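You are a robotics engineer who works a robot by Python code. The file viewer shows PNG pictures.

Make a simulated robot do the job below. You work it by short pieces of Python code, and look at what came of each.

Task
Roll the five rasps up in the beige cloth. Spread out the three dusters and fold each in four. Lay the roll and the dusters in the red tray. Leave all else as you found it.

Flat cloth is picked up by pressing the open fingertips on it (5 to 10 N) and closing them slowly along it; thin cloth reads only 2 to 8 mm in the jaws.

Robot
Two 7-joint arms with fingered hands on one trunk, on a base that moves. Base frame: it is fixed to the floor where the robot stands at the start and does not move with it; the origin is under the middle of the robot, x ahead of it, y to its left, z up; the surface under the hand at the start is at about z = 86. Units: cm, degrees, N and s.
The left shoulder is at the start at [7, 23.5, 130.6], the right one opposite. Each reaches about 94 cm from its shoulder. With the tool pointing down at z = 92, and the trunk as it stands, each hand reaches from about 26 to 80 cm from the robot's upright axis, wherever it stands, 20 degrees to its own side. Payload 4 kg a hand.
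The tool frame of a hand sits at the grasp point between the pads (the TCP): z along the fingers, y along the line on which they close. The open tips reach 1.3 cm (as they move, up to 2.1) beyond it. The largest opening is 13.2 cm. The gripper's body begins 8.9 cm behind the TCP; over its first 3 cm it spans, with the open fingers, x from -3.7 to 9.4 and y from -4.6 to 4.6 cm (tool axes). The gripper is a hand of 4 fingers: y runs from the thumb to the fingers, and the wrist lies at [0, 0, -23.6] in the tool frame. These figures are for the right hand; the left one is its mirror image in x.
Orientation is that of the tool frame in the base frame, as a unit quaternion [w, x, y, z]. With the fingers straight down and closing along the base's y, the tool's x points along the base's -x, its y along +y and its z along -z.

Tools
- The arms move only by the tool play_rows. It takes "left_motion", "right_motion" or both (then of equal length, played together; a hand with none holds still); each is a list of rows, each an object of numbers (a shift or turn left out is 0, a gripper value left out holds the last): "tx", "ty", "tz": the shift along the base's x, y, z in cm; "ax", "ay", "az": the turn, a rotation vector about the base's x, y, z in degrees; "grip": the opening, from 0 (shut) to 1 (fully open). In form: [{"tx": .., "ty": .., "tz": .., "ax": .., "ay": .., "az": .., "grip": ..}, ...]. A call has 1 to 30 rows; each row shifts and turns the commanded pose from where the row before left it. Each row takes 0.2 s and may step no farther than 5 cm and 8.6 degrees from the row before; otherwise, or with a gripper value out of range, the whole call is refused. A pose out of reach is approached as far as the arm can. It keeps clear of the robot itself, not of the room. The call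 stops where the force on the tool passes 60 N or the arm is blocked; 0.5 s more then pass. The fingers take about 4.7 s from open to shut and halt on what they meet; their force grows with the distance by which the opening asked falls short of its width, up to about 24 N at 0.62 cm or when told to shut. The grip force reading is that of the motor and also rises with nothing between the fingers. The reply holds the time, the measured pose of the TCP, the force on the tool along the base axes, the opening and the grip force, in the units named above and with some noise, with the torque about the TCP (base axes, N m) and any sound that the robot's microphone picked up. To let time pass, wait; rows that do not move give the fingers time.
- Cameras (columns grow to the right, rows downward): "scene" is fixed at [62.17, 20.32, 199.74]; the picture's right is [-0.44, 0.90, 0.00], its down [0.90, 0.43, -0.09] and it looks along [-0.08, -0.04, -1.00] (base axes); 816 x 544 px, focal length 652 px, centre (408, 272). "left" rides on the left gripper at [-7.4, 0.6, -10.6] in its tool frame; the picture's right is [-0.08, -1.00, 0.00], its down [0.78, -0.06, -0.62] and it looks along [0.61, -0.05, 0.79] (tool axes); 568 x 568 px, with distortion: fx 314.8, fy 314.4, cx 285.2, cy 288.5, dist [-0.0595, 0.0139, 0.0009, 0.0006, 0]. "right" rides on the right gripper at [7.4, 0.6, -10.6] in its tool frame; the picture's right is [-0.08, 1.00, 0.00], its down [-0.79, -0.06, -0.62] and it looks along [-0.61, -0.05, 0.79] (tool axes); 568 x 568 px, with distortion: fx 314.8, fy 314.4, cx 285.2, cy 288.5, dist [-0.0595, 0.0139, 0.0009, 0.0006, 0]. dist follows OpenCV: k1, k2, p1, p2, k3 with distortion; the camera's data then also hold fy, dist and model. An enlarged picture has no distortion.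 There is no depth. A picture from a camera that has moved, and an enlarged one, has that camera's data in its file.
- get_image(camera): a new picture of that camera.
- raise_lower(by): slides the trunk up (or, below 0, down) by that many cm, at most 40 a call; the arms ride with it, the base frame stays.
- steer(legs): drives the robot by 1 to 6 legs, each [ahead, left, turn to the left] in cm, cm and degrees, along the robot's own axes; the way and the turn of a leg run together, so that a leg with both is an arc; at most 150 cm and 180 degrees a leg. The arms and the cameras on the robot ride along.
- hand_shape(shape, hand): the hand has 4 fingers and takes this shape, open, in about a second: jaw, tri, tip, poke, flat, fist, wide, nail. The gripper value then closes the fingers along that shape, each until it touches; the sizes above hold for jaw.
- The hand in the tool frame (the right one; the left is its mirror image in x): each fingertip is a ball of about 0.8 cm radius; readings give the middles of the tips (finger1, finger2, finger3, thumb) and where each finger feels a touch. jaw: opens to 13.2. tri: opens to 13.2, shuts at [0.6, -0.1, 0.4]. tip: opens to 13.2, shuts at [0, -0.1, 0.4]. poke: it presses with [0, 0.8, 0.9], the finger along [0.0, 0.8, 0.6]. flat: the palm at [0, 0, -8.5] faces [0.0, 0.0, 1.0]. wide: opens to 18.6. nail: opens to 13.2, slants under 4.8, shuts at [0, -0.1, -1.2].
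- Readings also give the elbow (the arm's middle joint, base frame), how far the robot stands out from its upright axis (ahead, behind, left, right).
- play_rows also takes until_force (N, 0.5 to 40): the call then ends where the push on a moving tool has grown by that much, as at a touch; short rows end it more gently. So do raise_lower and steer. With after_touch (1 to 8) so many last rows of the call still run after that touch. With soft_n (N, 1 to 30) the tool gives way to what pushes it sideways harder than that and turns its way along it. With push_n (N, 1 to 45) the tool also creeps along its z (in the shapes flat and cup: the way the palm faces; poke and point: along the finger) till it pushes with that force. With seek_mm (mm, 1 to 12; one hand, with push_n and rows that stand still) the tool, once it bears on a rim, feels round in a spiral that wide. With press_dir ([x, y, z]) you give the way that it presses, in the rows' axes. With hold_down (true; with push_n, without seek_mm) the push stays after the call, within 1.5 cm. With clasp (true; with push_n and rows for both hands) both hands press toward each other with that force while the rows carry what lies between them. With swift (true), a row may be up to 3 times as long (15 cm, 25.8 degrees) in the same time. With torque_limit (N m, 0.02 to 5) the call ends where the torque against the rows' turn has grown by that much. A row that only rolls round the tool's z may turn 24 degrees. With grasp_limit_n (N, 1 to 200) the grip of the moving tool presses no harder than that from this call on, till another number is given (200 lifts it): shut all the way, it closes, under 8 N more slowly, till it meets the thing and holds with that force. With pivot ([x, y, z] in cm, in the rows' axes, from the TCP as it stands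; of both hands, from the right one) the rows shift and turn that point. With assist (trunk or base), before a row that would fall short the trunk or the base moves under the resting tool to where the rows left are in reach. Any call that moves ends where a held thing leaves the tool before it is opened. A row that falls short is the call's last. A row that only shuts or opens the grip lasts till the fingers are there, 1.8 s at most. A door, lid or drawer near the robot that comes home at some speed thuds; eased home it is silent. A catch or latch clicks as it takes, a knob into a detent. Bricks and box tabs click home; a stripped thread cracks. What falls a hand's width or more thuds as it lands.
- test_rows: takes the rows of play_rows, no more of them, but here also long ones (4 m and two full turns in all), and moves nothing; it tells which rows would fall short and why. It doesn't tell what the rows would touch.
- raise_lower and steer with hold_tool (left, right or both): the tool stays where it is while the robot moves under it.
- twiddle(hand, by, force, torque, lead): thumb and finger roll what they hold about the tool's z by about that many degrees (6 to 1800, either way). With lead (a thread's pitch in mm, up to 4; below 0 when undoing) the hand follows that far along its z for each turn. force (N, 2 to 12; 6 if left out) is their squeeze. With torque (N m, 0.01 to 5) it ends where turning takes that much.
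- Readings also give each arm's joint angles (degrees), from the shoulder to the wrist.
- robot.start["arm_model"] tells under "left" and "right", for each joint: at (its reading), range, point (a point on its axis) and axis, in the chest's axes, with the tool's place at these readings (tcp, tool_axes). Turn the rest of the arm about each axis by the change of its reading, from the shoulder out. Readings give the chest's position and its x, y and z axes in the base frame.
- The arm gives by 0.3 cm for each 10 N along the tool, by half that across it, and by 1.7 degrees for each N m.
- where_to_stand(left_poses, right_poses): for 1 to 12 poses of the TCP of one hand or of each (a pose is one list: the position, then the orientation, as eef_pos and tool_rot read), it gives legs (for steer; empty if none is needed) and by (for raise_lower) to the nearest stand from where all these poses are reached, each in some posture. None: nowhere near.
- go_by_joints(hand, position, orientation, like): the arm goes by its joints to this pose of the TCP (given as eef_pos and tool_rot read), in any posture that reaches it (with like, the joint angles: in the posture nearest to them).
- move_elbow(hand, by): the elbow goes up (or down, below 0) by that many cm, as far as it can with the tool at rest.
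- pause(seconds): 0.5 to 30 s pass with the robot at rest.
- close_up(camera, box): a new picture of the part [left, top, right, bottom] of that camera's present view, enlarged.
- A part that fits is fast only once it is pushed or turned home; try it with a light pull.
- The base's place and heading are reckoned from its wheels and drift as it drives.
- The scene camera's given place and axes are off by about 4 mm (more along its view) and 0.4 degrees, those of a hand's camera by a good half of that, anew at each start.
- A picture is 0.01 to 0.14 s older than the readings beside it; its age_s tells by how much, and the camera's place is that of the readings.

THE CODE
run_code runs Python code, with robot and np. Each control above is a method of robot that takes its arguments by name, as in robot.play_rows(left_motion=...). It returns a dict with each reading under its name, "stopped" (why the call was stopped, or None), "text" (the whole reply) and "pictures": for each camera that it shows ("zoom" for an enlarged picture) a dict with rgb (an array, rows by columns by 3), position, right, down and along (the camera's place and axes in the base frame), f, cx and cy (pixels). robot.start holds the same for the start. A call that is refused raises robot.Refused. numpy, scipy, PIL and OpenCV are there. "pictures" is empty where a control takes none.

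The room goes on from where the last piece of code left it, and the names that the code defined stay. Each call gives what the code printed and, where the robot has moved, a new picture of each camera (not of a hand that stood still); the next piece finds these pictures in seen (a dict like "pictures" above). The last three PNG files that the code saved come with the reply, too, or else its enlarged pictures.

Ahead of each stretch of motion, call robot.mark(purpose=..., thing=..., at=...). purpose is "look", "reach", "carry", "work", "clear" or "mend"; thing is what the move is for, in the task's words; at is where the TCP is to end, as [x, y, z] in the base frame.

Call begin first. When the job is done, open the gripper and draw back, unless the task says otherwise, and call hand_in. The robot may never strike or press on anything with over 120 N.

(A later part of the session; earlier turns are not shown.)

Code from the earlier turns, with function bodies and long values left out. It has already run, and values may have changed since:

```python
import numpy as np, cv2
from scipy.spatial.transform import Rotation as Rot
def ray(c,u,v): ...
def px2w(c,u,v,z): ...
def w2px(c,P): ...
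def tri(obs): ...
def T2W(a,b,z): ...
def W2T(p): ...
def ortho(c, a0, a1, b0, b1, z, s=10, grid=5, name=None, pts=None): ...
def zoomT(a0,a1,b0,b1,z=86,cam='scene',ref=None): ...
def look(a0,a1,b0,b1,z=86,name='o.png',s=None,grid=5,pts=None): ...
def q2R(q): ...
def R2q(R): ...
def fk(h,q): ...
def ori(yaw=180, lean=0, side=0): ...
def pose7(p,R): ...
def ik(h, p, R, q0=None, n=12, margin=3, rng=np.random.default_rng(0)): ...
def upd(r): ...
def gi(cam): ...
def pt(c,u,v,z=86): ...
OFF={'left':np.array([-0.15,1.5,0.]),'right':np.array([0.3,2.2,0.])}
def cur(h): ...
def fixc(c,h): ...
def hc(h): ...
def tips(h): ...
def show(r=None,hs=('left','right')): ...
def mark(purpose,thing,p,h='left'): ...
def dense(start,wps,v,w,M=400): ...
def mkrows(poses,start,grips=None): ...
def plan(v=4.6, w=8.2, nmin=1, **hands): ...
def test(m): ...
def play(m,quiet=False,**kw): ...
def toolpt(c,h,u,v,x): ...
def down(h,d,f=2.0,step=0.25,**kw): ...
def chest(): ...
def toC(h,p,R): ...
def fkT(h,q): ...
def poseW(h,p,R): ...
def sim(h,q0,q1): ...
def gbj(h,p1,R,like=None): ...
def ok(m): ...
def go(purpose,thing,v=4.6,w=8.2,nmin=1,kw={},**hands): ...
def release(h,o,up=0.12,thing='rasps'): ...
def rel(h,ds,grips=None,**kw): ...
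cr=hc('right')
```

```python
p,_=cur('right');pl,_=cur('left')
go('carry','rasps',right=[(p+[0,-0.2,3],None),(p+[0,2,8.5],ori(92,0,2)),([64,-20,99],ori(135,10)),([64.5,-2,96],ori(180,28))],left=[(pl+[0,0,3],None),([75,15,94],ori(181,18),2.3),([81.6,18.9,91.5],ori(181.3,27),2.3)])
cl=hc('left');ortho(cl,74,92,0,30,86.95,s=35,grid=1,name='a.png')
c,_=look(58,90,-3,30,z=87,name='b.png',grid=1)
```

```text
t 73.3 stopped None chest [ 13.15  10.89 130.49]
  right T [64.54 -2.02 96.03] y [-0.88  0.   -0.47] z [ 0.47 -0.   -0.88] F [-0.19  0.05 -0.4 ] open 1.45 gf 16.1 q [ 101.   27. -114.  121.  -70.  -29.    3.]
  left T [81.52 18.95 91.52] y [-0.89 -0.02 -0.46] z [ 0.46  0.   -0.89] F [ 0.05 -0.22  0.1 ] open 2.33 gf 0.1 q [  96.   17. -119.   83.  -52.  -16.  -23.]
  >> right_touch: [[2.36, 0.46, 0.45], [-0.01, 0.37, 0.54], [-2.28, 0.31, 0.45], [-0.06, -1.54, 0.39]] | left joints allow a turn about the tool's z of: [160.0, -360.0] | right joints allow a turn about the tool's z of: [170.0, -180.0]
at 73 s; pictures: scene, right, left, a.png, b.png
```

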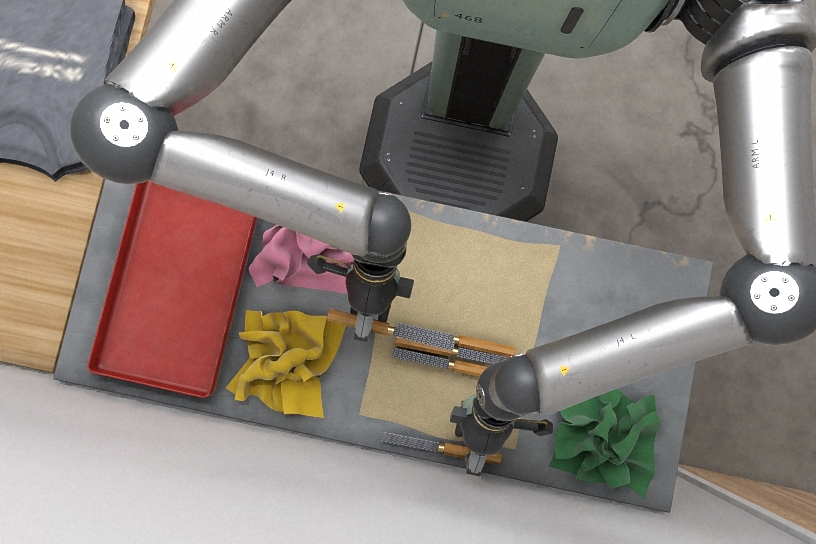

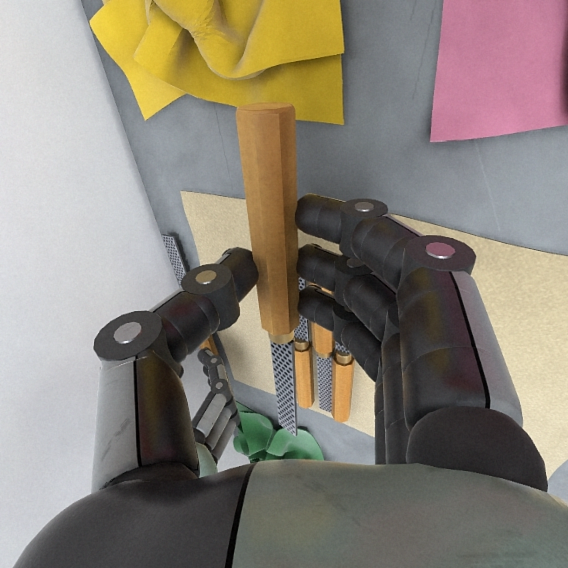

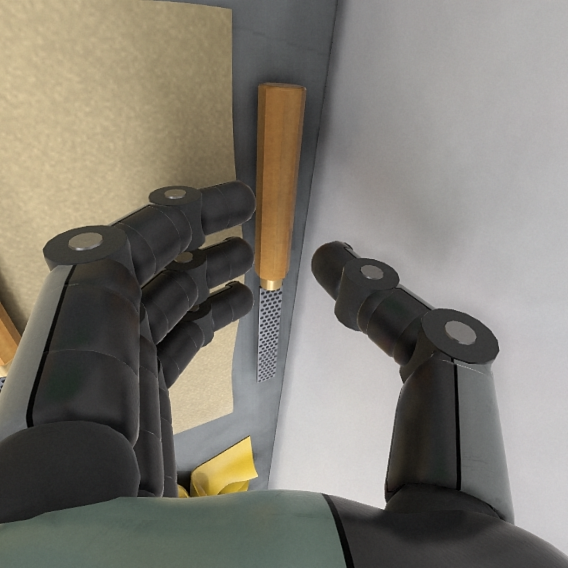

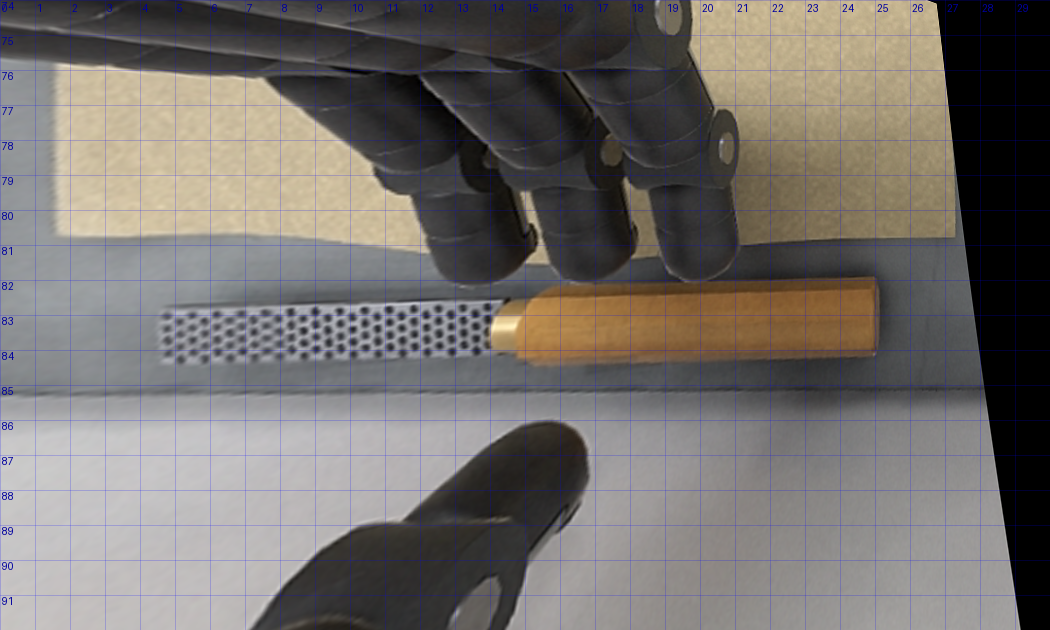

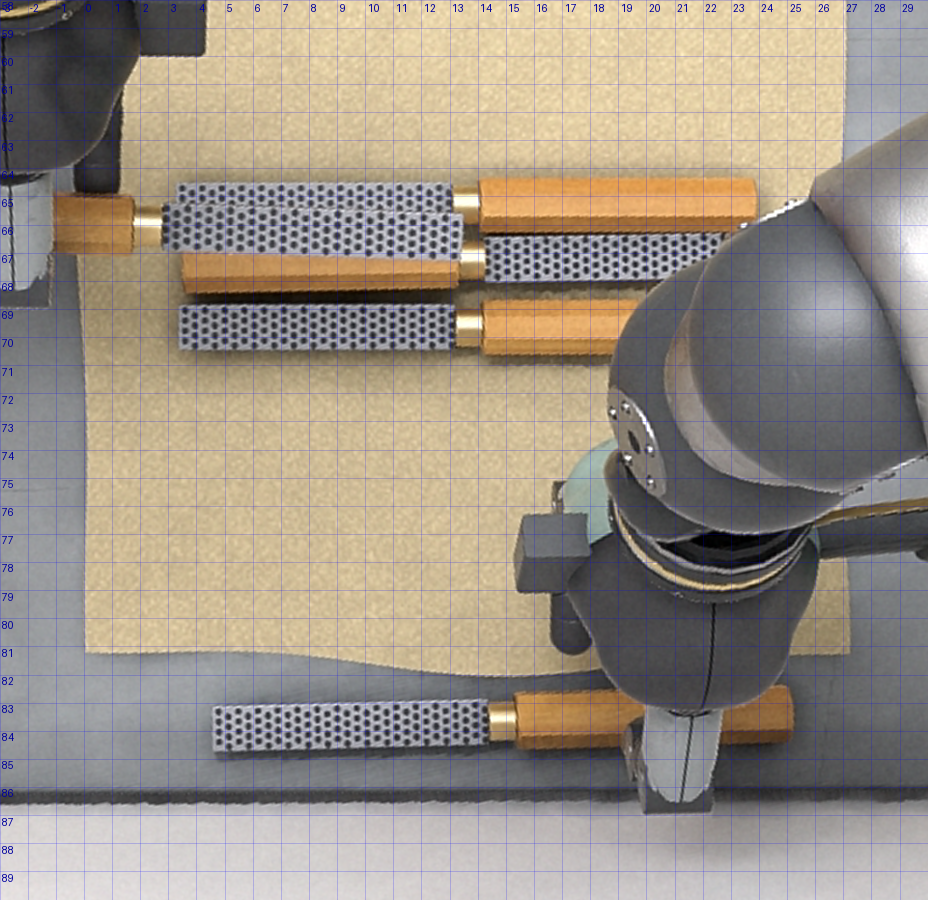

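```python
OFF['right']=np.array([-0.2,1.9,0.35]);OFF['left']=np.array([-1.1,1.45,0])
def lean_ori(yaw,lean): return Rot.from_euler('z',yaw-180,degrees=True).as_matrix()@ori(180,lean)
go('carry','rasps',v=3,right=[([64.7,7,93],None),([64.7,9.65,89.9],lean_ori(182.3,28))],left=[([82.9,18.9,89.6],None),([83.0,18.9,88.6],lean_ori(181.3,27))])
c,_=look(58,90,-3,30,z=88.5,name='b.png',grid=1)
cl=hc('left');ortho(cl,74,92,0,30,86.95,s=35,grid=1,name='a.png');print(tips('left'),tips('right'))
```

```text
t 75.1 stopped None chest [ 13.17  10.97 130.39]
  right T [64.61  9.75 89.91] y [-0.88 -0.04 -0.47] z [ 0.47  0.01 -0.88] F [-0.03  0.32 -0.3 ] open 1.46 gf 16.0 q [  93.    7. -115.  106.  -69.  -32.    6.]
  left T [83.06 18.88 88.62] y [-0.89 -0.02 -0.46] z [ 0.46  0.   -0.89] F [ 0.   -0.41  0.2 ] open 2.33 gf 0.0 q [  93.   15. -120.   78.  -49.  -16.  -25.]
  >> right_touch: [[2.29, 0.51, 0.44], [0.0, 0.4, 0.53], [-2.3, 0.26, 0.52], [-0.09, -1.49, 0.34]] | left joints allow a turn about the tool's z of: [160.0, -360.0] | right joints allow a turn about the tool's z of: [170.0, -190.0]
[[81.46 21.18 87.22]
 [81.55 18.8  87.29]
 [81.58 16.48 87.27]
 [85.13 18.93 89.2 ]] [[63.99  7.45 89.  ]
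 [63.93  9.71 88.99]
 [63.96 12.05 88.98]
 [66.67  9.86 90.72]]
at 75 s; pictures: scene, right, left, b.png, a.png
```

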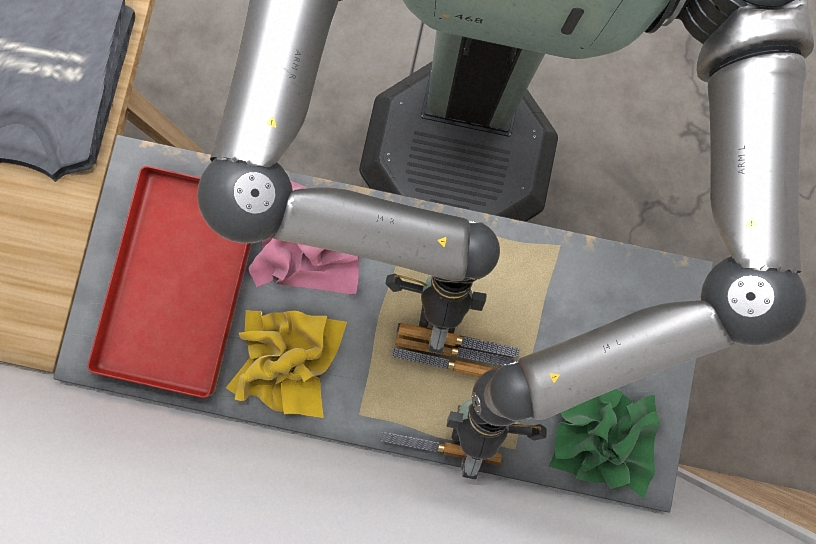

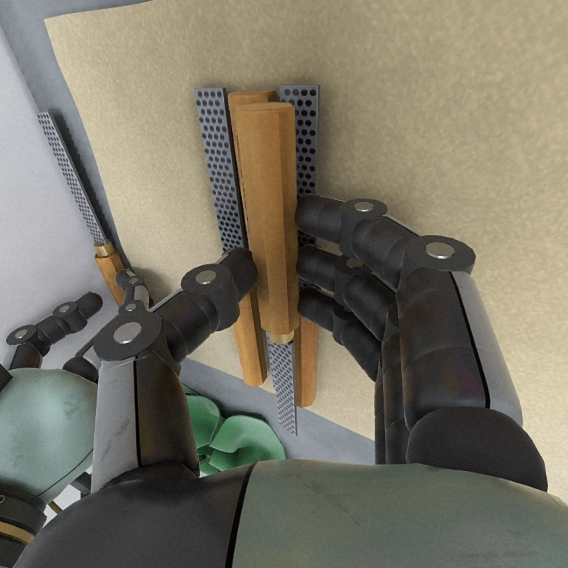

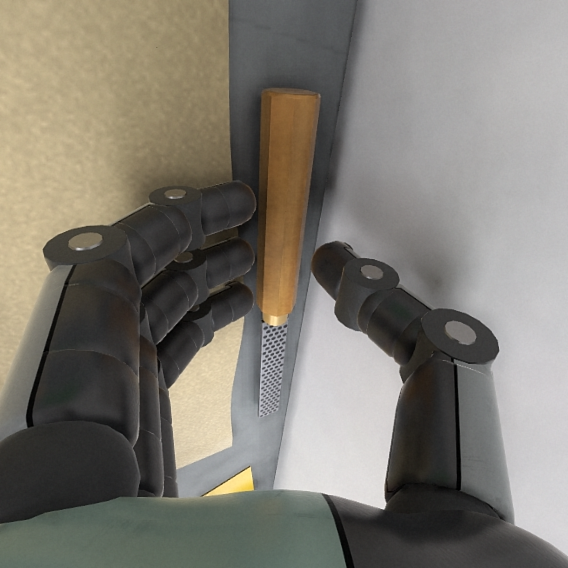

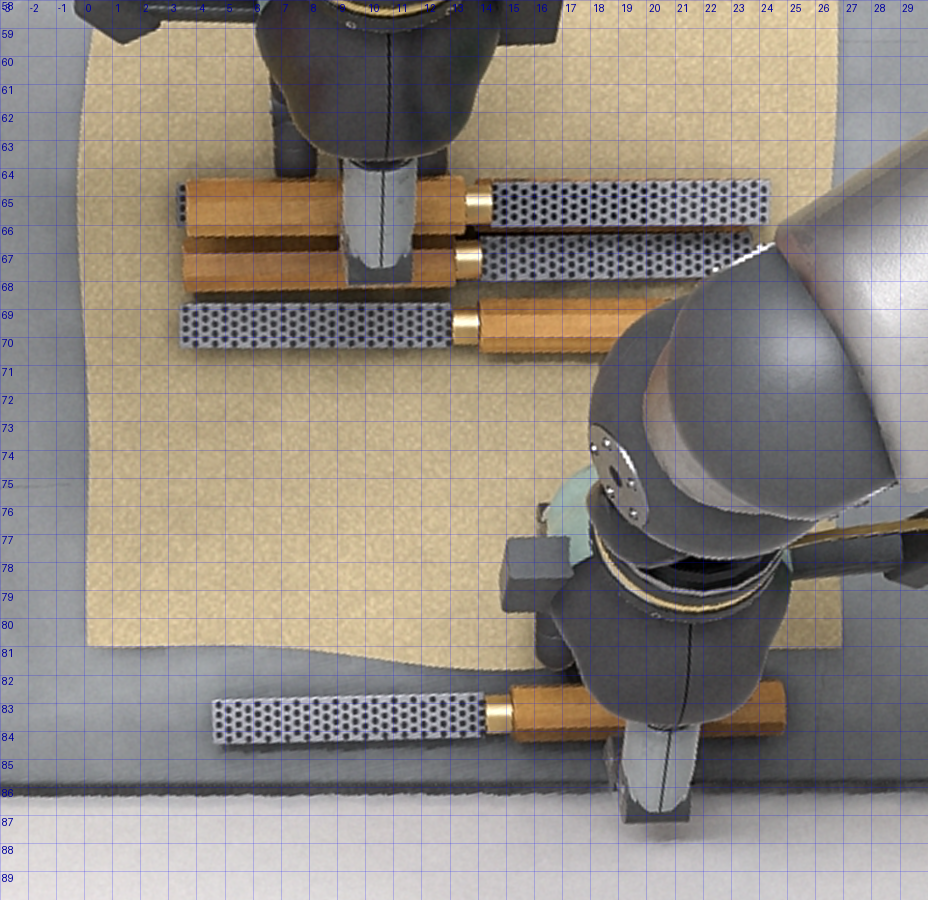

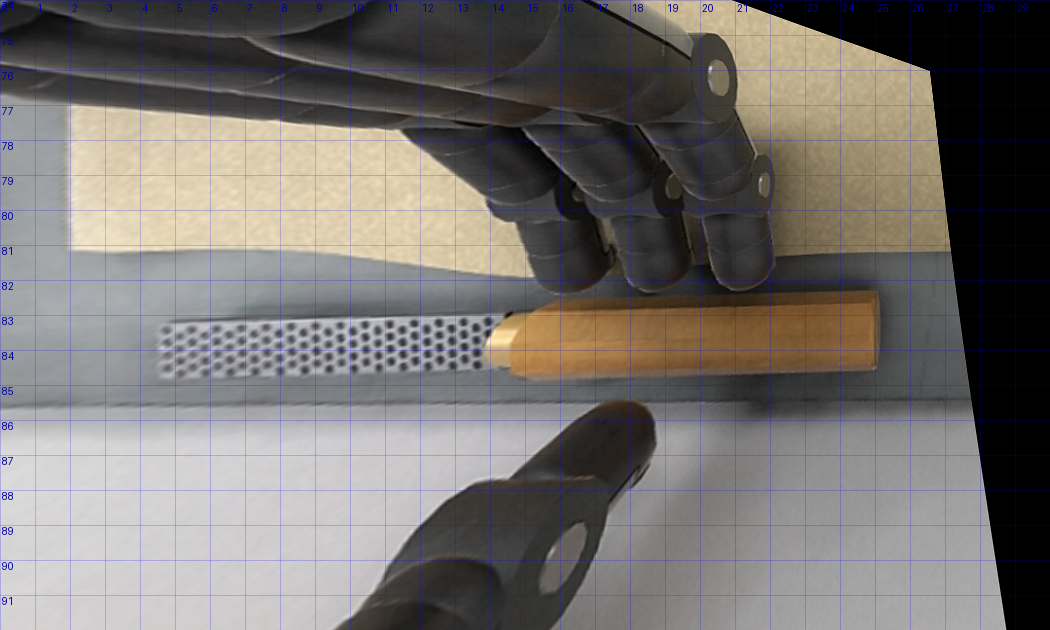

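```python
mark('carry','rasps',[64.8,9.6,88.85],'right')
rel('right',[[0.08,-0.06,-0.35],[0.08,-0.06,-0.4],[0,0,-0.3]])
release('right',2.7,up=0)
p,_=cur('right')
go('clear','rasps',v=3,right=[(p+[-0.3,0,2.5],None),([66,-3,97],ori(180,15))],left=[([83.08,18.9,88.22],None)])
mark('work','rasps',[80.9,18.9,88.2])
rel('left',[[0,0,0]],[0],grasp_limit_n=5);print(tips('left'))
c,_=look(58,90,-3,30,z=87.5,name='b.png',grid=1)
```

```text
t 76.0 stopped None chest [ 13.17  10.96 130.39]
  right T [64.78  9.63 88.84] y [-0.88 -0.04 -0.47] z [ 0.47  0.02 -0.88] F [ 0.19 -0.05  0.9 ] open 1.46 gf 16.4 q [  92.    7. -115.  105.  -68.  -33.    5.]
  >> right_touch: [[2.29, 0.46, 0.43], [0.03, 0.41, 0.5], [-2.3, 0.29, 0.52], [0.04, -1.58, 0.37]] | right joints allow a turn about the tool's z of: [170.0, -190.0]
t 77.6 stopped None chest [ 13.16  10.96 130.39]
  right T [64.75  9.64 88.86] y [-0.88 -0.04 -0.47] z [ 0.47  0.02 -0.88] F [ 0.05 -0.22  0.8 ] open 3.16 gf 0.1 q [  92.    7. -115.  105.  -68.  -33.    5.]
  >> left_mean force: [0.07, -0.31, 0.25] | right_mean force: [0.11, -0.19, 0.65] | right_touch: [[1.94, 1.98, 1.37], -, -, -] | right joints allow a turn about the tool's z of: [170.0, -190.0]
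t 79.8 stopped None chest [ 13.17  10.87 130.48]
  right T [66.01 -3.12 96.99] y [-0.96 -0.   -0.26] z [ 0.26  0.   -0.96] F [0.  0.  0.5] open 2.79 gf 0.1 q [ 102.   30. -110.  113.  -71.  -11.   -9.]
  left T [83.1  18.86 88.2 ] y [-0.89 -0.02 -0.45] z [ 0.45  0.   -0.89] F [-0.07  0.12  0.  ] open 2.33 gf 0.1 q [  92.   15. -121.   77.  -49.  -16.  -26.]
  >> left joints allow a turn about the tool's z of: [160.0, -360.0] | right joints allow a turn about the tool's z of: [180.0, -170.0]
t 81.5 stopped None chest [ 13.08  10.88 130.48]
  left T [83.03 18.81 88.36] y [-0.89 -0.02 -0.46] z [ 0.46  0.   -0.89] F [-1.72  0.11  3.8 ] open 0.0 gf 5.0 q [  92.   15. -120.   78.  -49.  -16.  -26.]
  >> left_mean force: [-0.6, -0.18, 1.51] | left_touch: [[-2.58, 0.6, 1.42], -, [1.91, 0.51, 1.38], [0.2, -0.71, 1.14]] | right_mean force: [0.14, 0.18, 0.4] | left joints allow a turn about the tool's z of: [160.0, -360.0]
[[82.65 21.13 87.41]
 [82.66 18.78 87.63]
 [82.82 16.48 87.54]
 [83.91 18.76 88.4 ]]
at 82 s; pictures: scene, right, left, b.png
```

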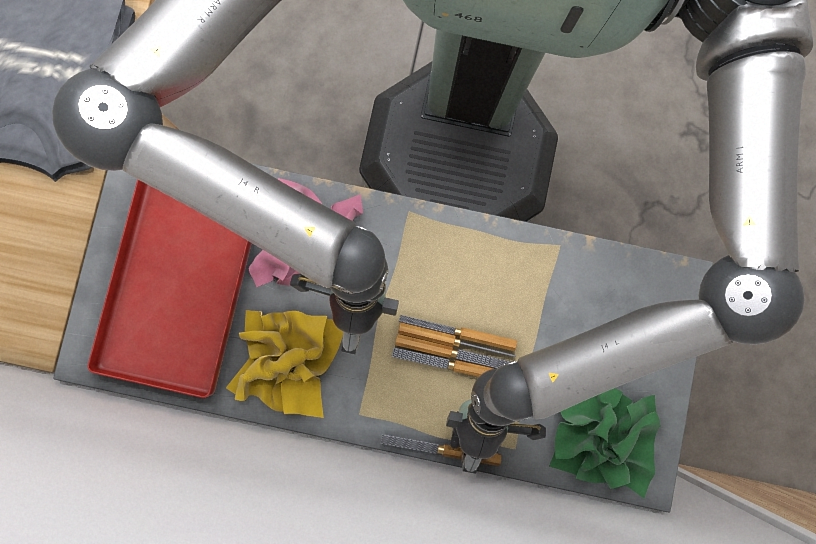

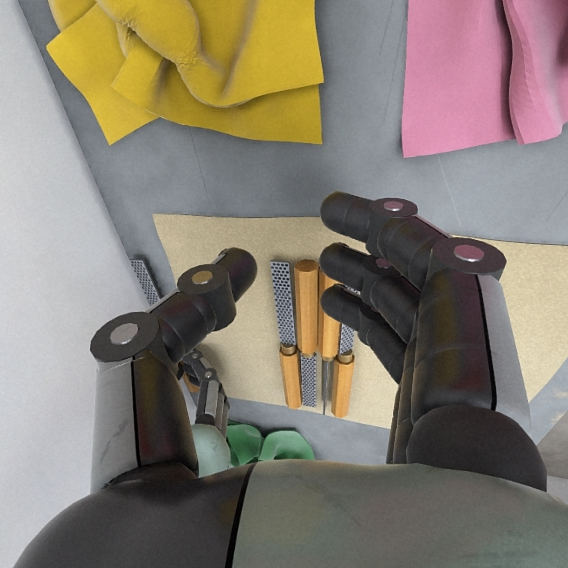

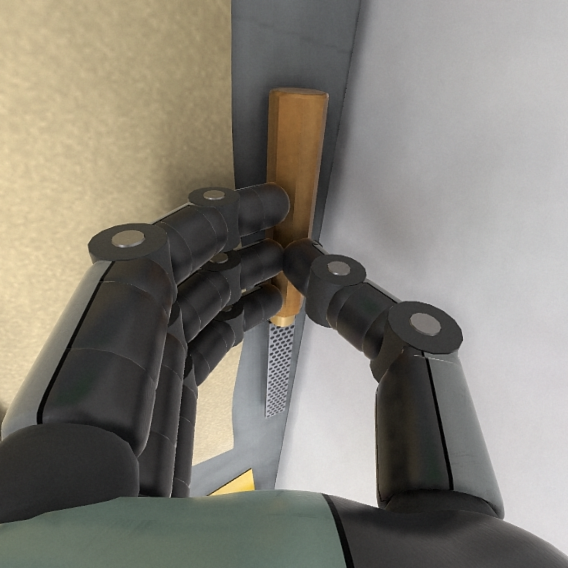

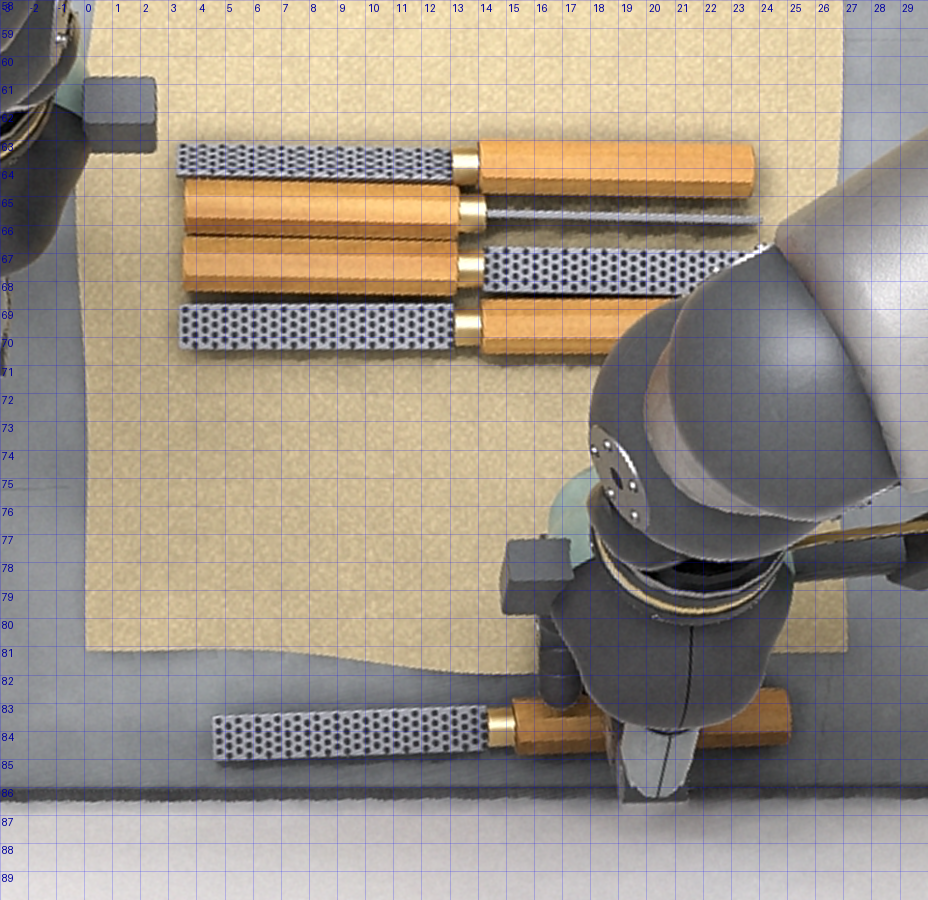

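```python
mark('mend','rasps',[83.3,18.9,87.8])
rel('left',[[0.15,0.05,0.15],[0.05,0,0.05],[0,0,0]],[2.3]*3)
p,_=cur('left')
down('left',1.0,f=1.5,step=0.2);print(tips('left'))
cl=hc('left');ortho(cl,74,92,0,30,86.7,s=35,grid=1,name='a.png')
```

```text
t 82.6 stopped None chest [ 13.14  10.86 130.47]
  left T [83.28 18.85 88.37] y [-0.89 -0.02 -0.45] z [ 0.45  0.   -0.89] F [-0.1   0.02  0.1 ] open 2.28 gf 0.0 q [  92.   15. -120.   77.  -49.  -16.  -26.]
  >> left joints allow a turn about the tool's z of: [160.0, -360.0]
t 84.0 stopped stopped in row 5 (left hand): the force on the tool changed by as much as was asked; the commanded pose now lies on the row's line, as far along as the tool got chest [ 13.14  10.86 130.47]
  left T [83.27 18.88 87.9 ] y [-0.89 -0.02 -0.45] z [ 0.45  0.   -0.89] F [0.  0.  0.9] open 2.35 gf 0.0 q [  92.   15. -121.   77.  -49.  -16.  -26.]
  >> left joints allow a turn about the tool's z of: [160.0, -360.0] | stopped in row 5 (left hand): the force on the tool changed by as much as was asked; the commanded pose now lies on the row's line, as far along as the tool got
[[81.84 21.15 86.64]
 [81.85 18.85 86.57]
 [81.84 16.51 86.66]
 [85.25 18.92 88.57]]
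at 84 s; pictures: scene, left, a.png
```

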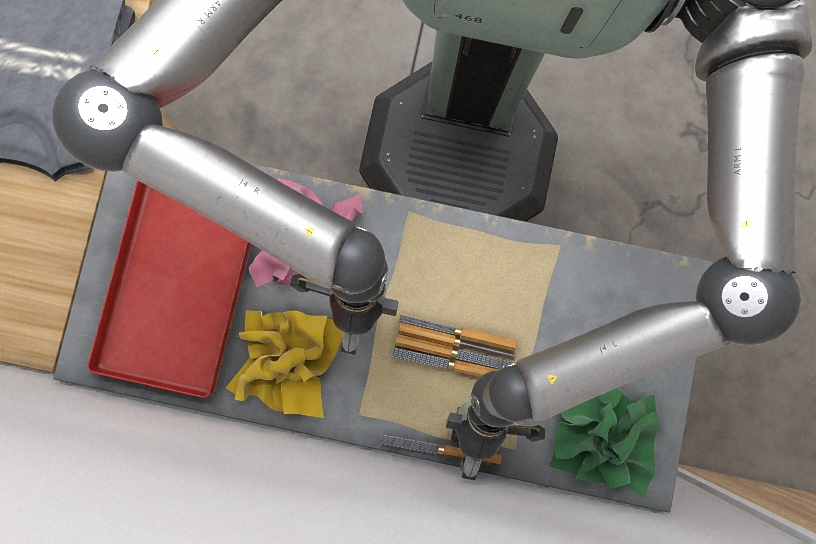

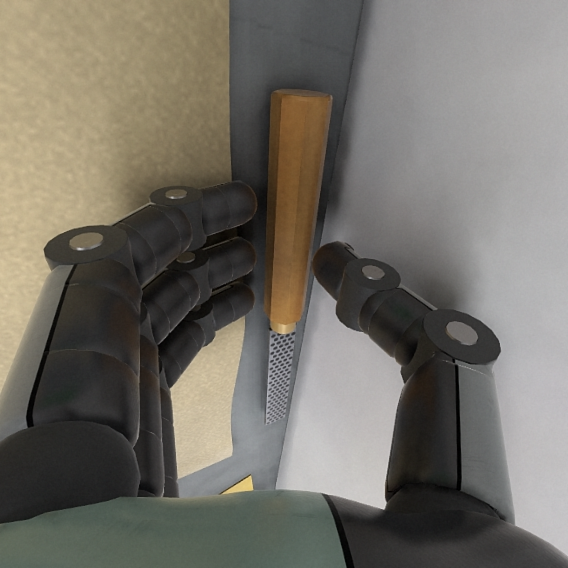

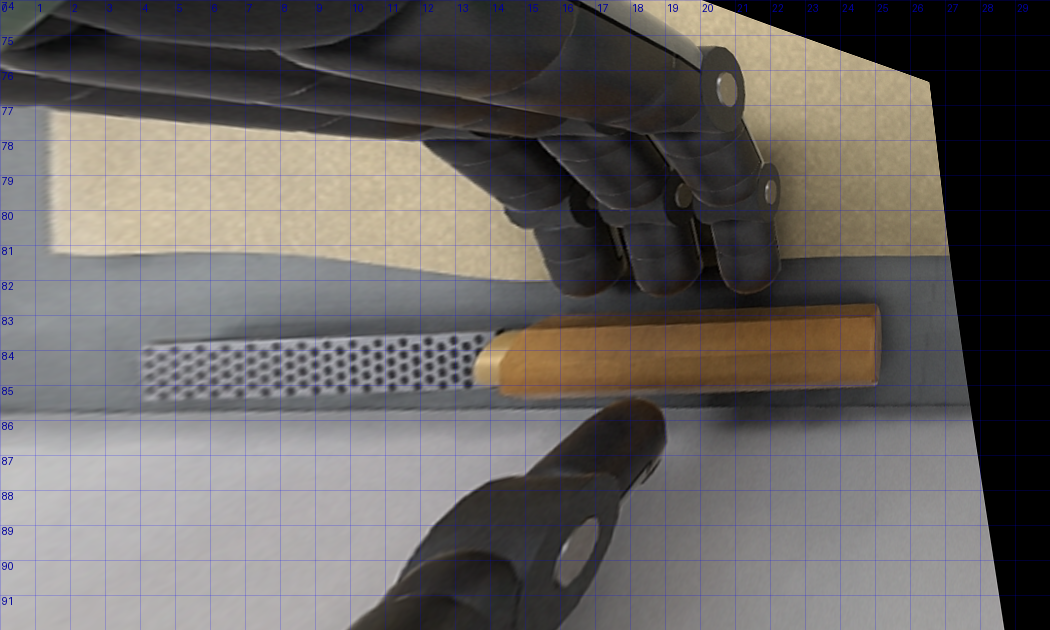

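```python
mark('work','rasps',[80.8,18.9,87.8])
rel('left',[[0.03,0,-0.08],[0.03,0,-0.08],[0,0,0]],[1.4]*3);print(tips('left'))
rel('left',[[-0.2,0,0],[-0.45,0,0],[-0.55,0,0],[-0.55,0,0],[-0.5,0,0],[-0.25,0,0]]);print(tips('left'))
cl=hc('left');ortho(cl,72,90,0,30,86.95,s=35,grid=1,name='a.png')
c,_=look(58,90,-3,30,z=86.9,name='b.png',grid=1)
```

```text
t 85.5 stopped None chest [ 13.11  10.87 130.47]
  left T [83.32 18.86 87.84] y [-0.89 -0.02 -0.45] z [ 0.46  0.   -0.89] F [0.41 0.42 3.2 ] open 1.62 gf 5.1 q [  92.   15. -121.   76.  -48.  -16.  -26.]
  >> left_touch: [-, -, [2.28, 0.75, 0.77], [0.01, -0.89, 0.6]] | left joints allow a turn about the tool's z of: [160.0, -360.0]
[[82.25 21.12 86.78]
 [82.22 18.78 86.85]
 [82.36 16.54 86.86]
 [84.69 18.9  88.28]]
t 86.9 stopped stopped in row 4 (left hand): the held thing left the tool; the commanded pose is now the measured one chest [ 13.12  10.87 130.47]
  left T [82.03 18.82 87.95] y [-0.89 -0.02 -0.46] z [ 0.46  0.   -0.89] F [-0.07  0.12  1.8 ] open 1.43 gf 0.0 q [  92.   16. -120.   80.  -49.  -18.  -25.]
  >> left_touch: [-, -, -, [-0.06, -1.33, 1.04]] | left joints allow a turn about the tool's z of: [160.0, -360.0] | stopped in row 4 (left hand): the held thing left the tool; the commanded pose is now the measured one
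[[80.92 21.08 86.79]
 [80.93 18.76 86.86]
 [81.11 16.48 86.84]
 [83.87 18.84 88.42]]
at 87 s; pictures: scene, left, a.png, b.png
```

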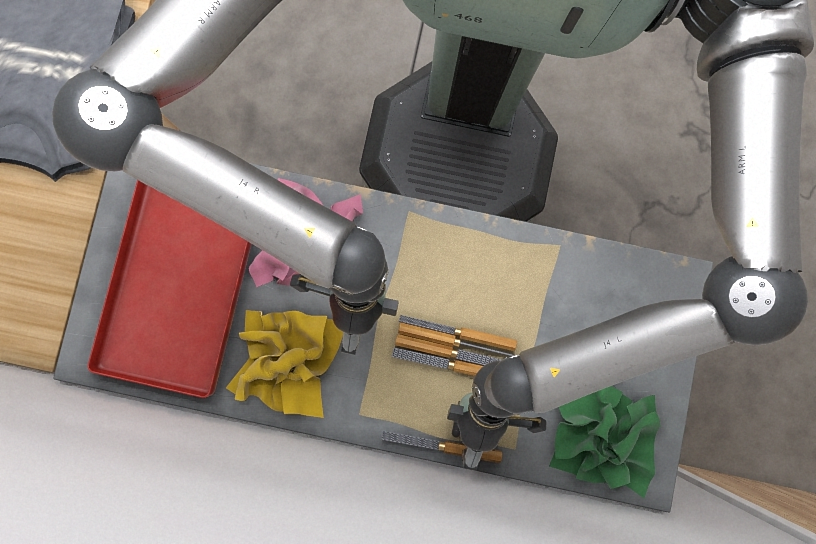

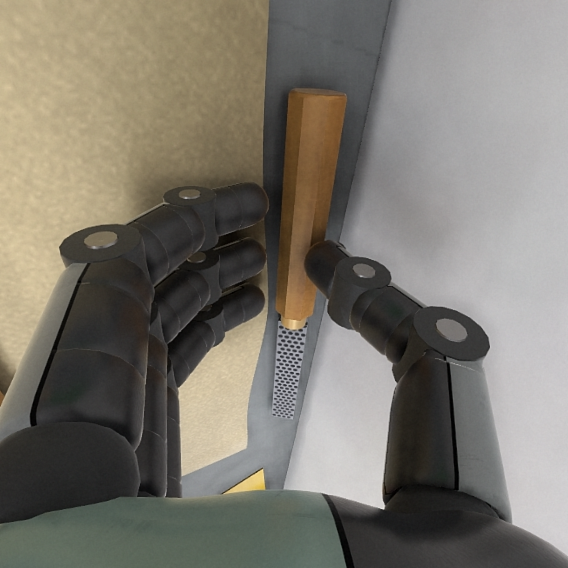

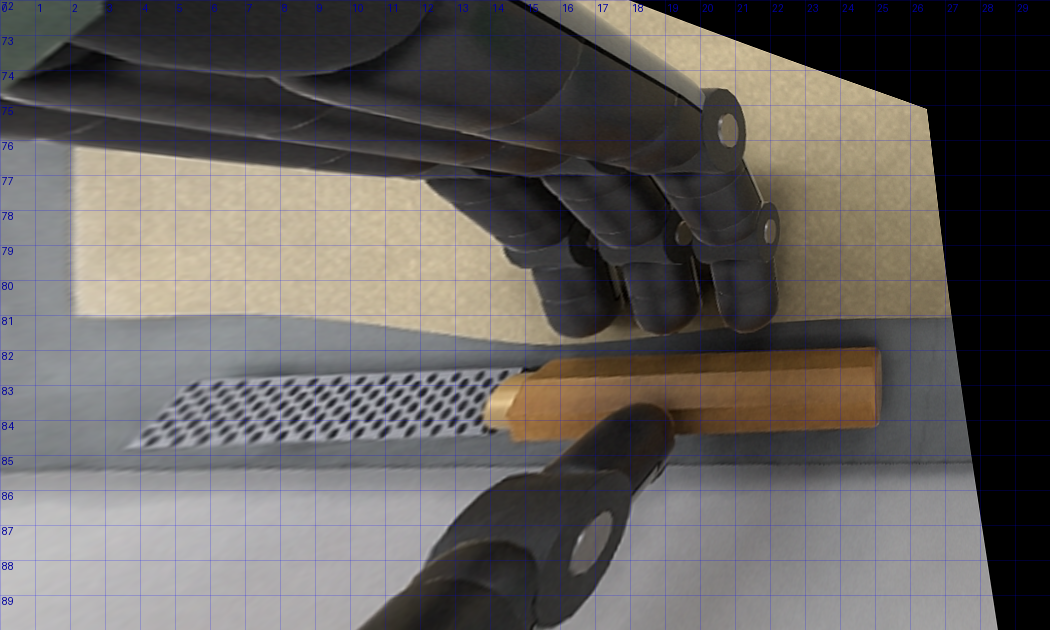

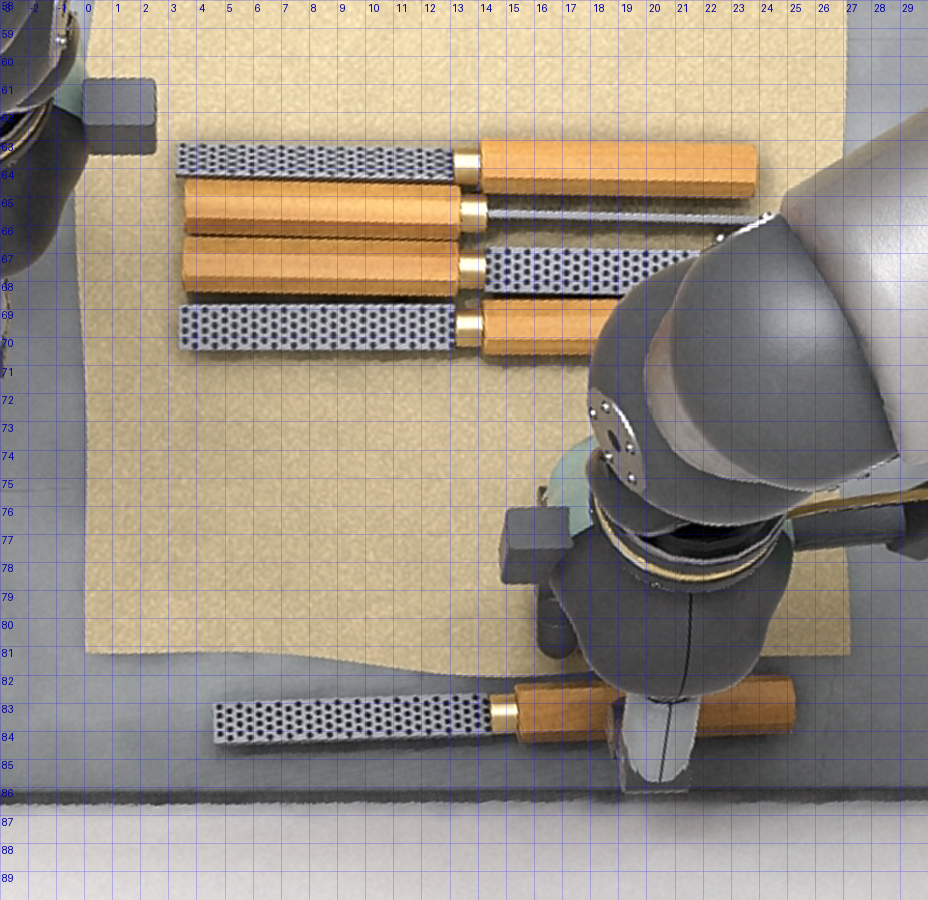

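```python
go('work','rasps',v=0.6,w=4,left=[([82.6,18.85,88.15],lean_ori(181.8,24),1.9),([83.0,18.85,87.95],lean_ori(181.8,20),1.9)],kw=dict(until_force=4))
mark('work','rasps',[81.3,18.9,87.75])
rel('left',[[0,0,-0.15]],until_force=3);print(tips('left'))
cl=hc('left');ortho(cl,72,90,0,30,86.95,s=35,grid=1,name='a.png')
```

```text
t 88.1 stopped None chest [ 13.17  10.85 130.47]
  left T [82.99 18.83 87.93] y [-0.94 -0.03 -0.35] z [ 0.35  0.01 -0.94] F [-0.12 -0.07  0.  ] open 1.9 gf 0.0 q [  91.   12. -119.   70.  -53.   -7.  -28.]
  >> left joints allow a turn about the tool's z of: [160.0, -360.0]
t 88.6 stopped None chest [ 13.15  10.86 130.47]
  left T [82.98 18.88 87.71] y [-0.94 -0.03 -0.35] z [ 0.35  0.01 -0.94] F [-0.02 -0.1   0.1 ] open 1.85 gf 0.0 q [  91.   12. -119.   70.  -53.   -7.  -28.]
  >> left joints allow a turn about the tool's z of: [160.0, -360.0]
[[81.34 21.19 86.67]
 [81.51 18.81 86.56]
 [81.6  16.58 86.7 ]
 [84.96 18.99 88.02]]
at 89 s; pictures: scene, left, a.png
```

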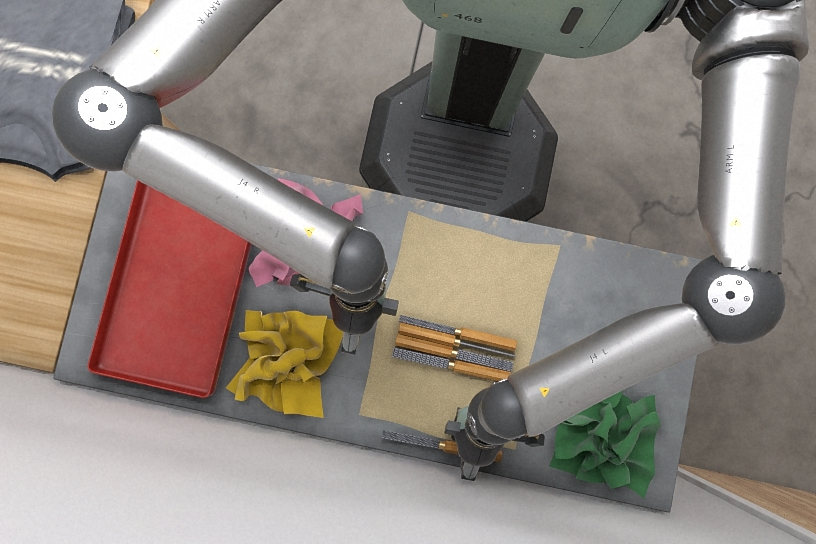

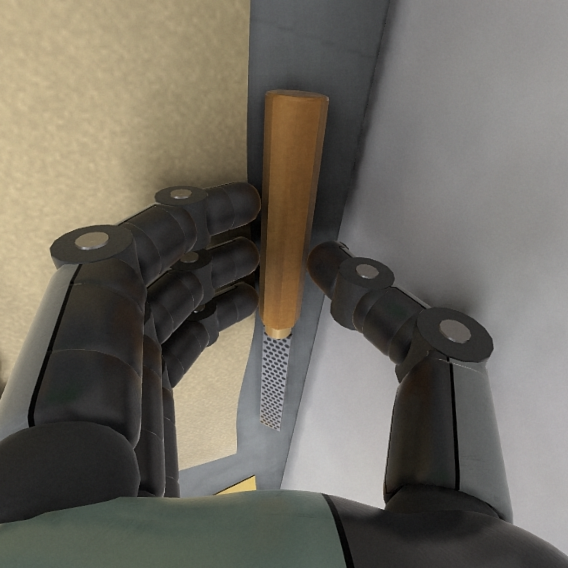

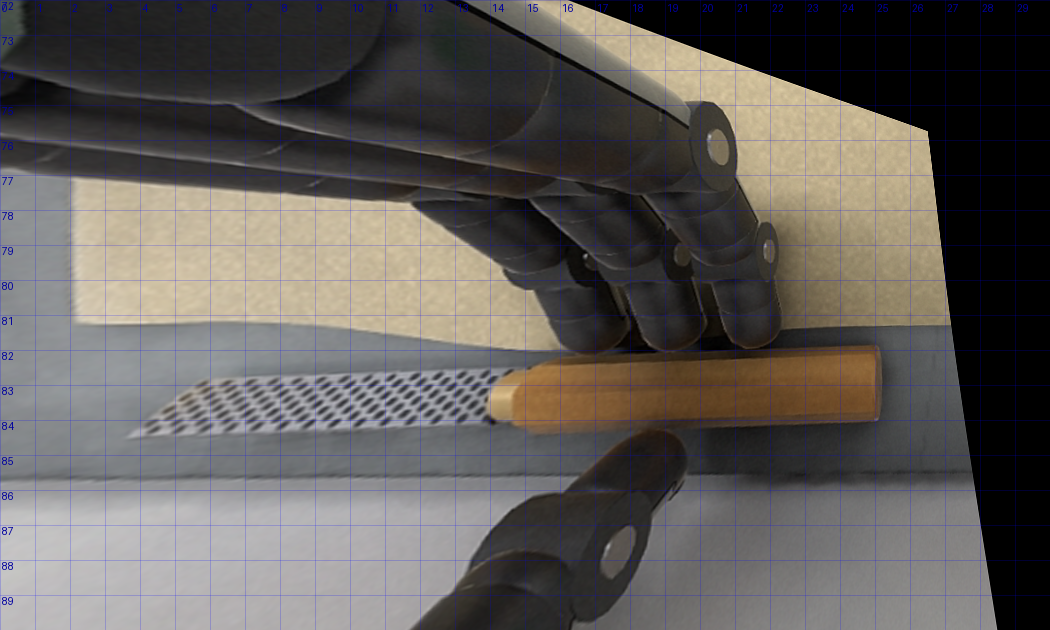

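```python
go('work','rasps',v=0.45,w=3,left=[([82.5,18.88,87.82],lean_ori(181.8,17),1.9),([81.15,18.88,87.53],lean_ori(181.8,7),1.9)],kw=dict(until_force=8));print(tips('left'))
cl=hc('left');ortho(cl,72,90,0,30,86.95,s=35,grid=1,name='a.png')
c,_=look(58,90,-3,30,z=86.9,name='b.png',grid=1)
```

```text
t 90.4 stopped None chest [ 13.13  10.85 130.48]
  left T [81.36 18.83 87.82] y [-0.99 -0.03 -0.12] z [ 0.12  0.   -0.99] F [2.67 0.38 5.6 ] open 2.11 gf 0.0 q [  90.    6. -119.   56.  -61.   10.  -35.]
  >> left_touch: [-, -, -, [-0.02, -1.5, 0.8]] | left joints allow a turn about the tool's z of: [150.0, -240.0]
[[79.52 21.13 87.17]
 [79.67 18.75 87.04]
 [79.79 16.53 87.16]
 [83.48 18.92 87.73]]
at 91 s; pictures: scene, left, a.png, b.png
```

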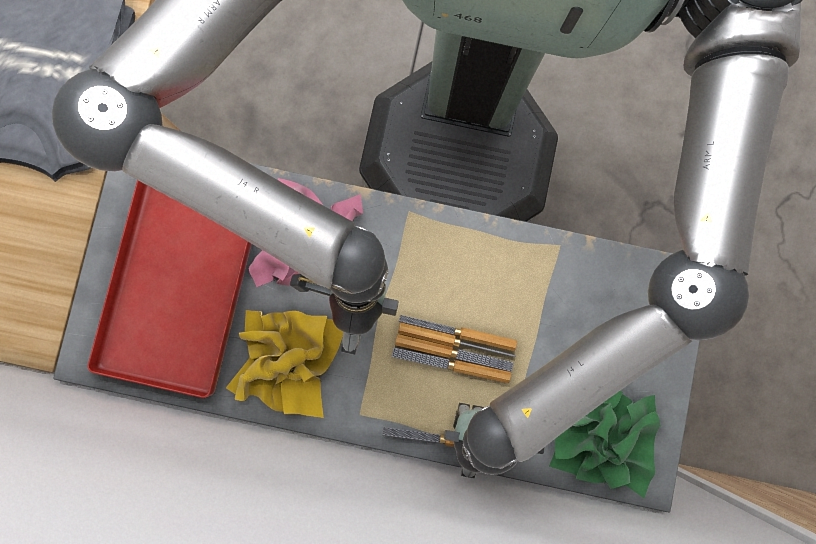

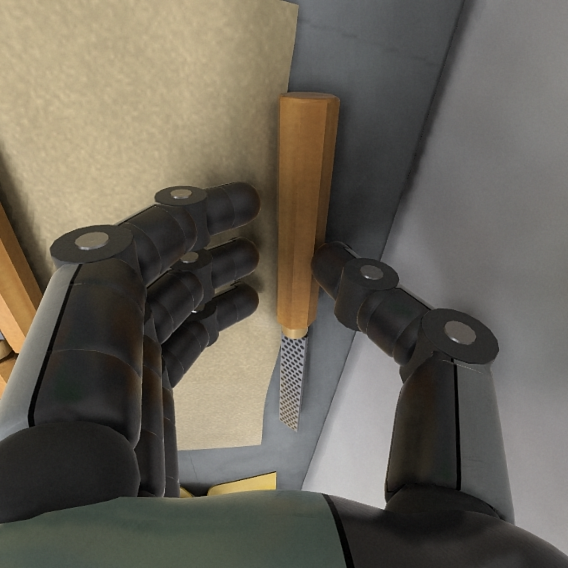

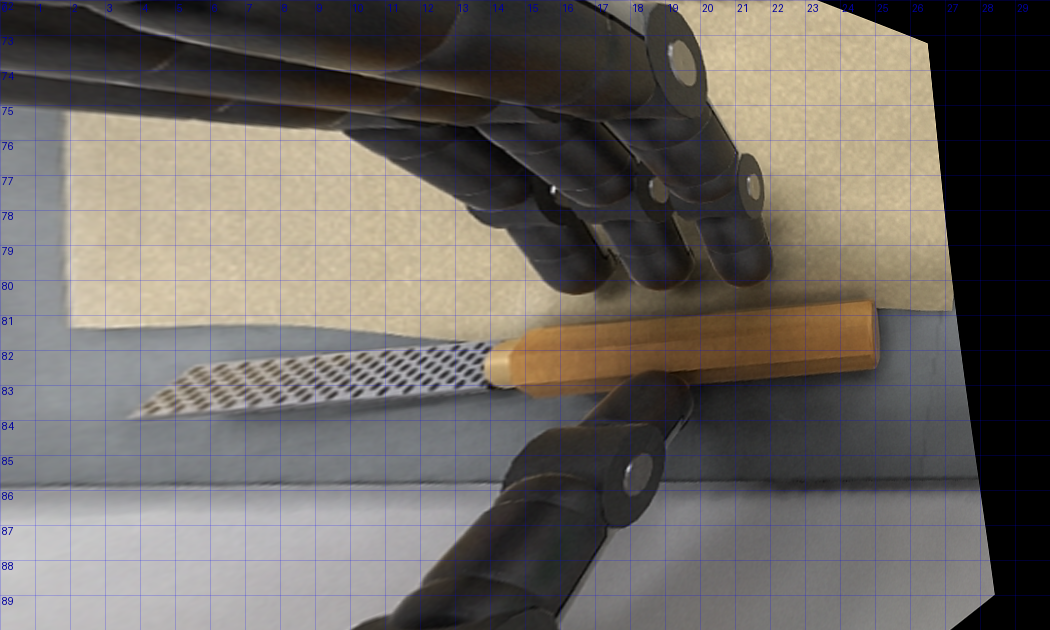

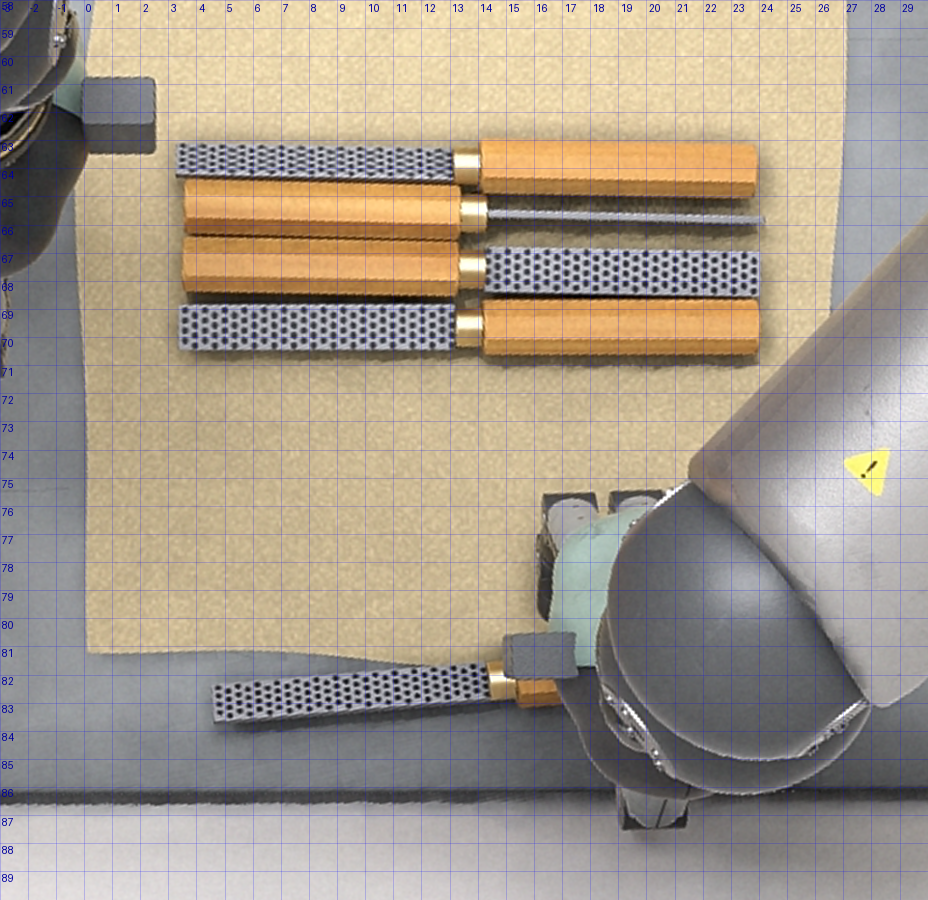

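```python
mark('reach','rasps',[81.8,18.9,87.42])
p,R=cur('left');pc=np.array([81.15,18.88,87.53]);Rc=lean_ori(181.8,7)
rows=mkrows([(np.array([81.5,18.88,87.62]),lean_ori(183,8)),(np.array([81.8,18.88,87.55]),lean_ori(184.5,9)),(np.array([81.8,18.88,87.42]),lean_ori(184.5,9))],(pc,Rc),[2.3,2.3,2.3])
r=upd(robot.play_rows(left_motion=rows,until_force=4));show(r,['left']);print(tips('left'))
rel('left',[[0,0,0]],[0],grasp_limit_n=14);print(tips('left'))
```

```text
t 92.1 stopped None chest [ 13.13  10.85 130.47]
  left T [81.87 18.88 87.46] y [-0.99 -0.08 -0.15] z [ 0.15  0.02 -0.99] F [-0.95 -0.08  2.3 ] open 2.31 gf 0.0 q [  90.    6. -118.   56.  -61.    8.  -32.]
  >> left_touch: [-, -, -, [-0.01, -1.16, 0.67]] | left joints allow a turn about the tool's z of: [160.0, -360.0]
[[79.84 21.07 86.69]
 [79.96 18.73 86.61]
 [80.27 16.44 86.67]
 [83.99 19.07 87.44]]
t 94.0 stopped None chest [ 13.1   10.87 130.47]
  left T [81.81 18.87 87.45] y [-0.98 -0.08 -0.16] z [ 0.15  0.02 -0.99] F [-2.91  0.29  3.5 ] open 0.95 gf 4.9 q [  90.    6. -118.   56.  -61.    8.  -32.]
  >> left_mean force: [-1.93, -0.37, 2.76] | left_touch: [[-2.3, -0.2, 0.75], [-0.08, -0.23, 0.81], [2.2, -0.06, 0.7], [0.09, -2.07, 0.76]] | right_mean force: [0.1, 0.24, 0.15] | left joints allow a turn about the tool's z of: [160.0, -360.0]
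[[81.18 21.19 86.78]
 [81.37 18.82 86.78]
 [81.54 16.55 86.72]
 [84.54 19.03 87.35]]
at 94 s; pictures: scene, left
```

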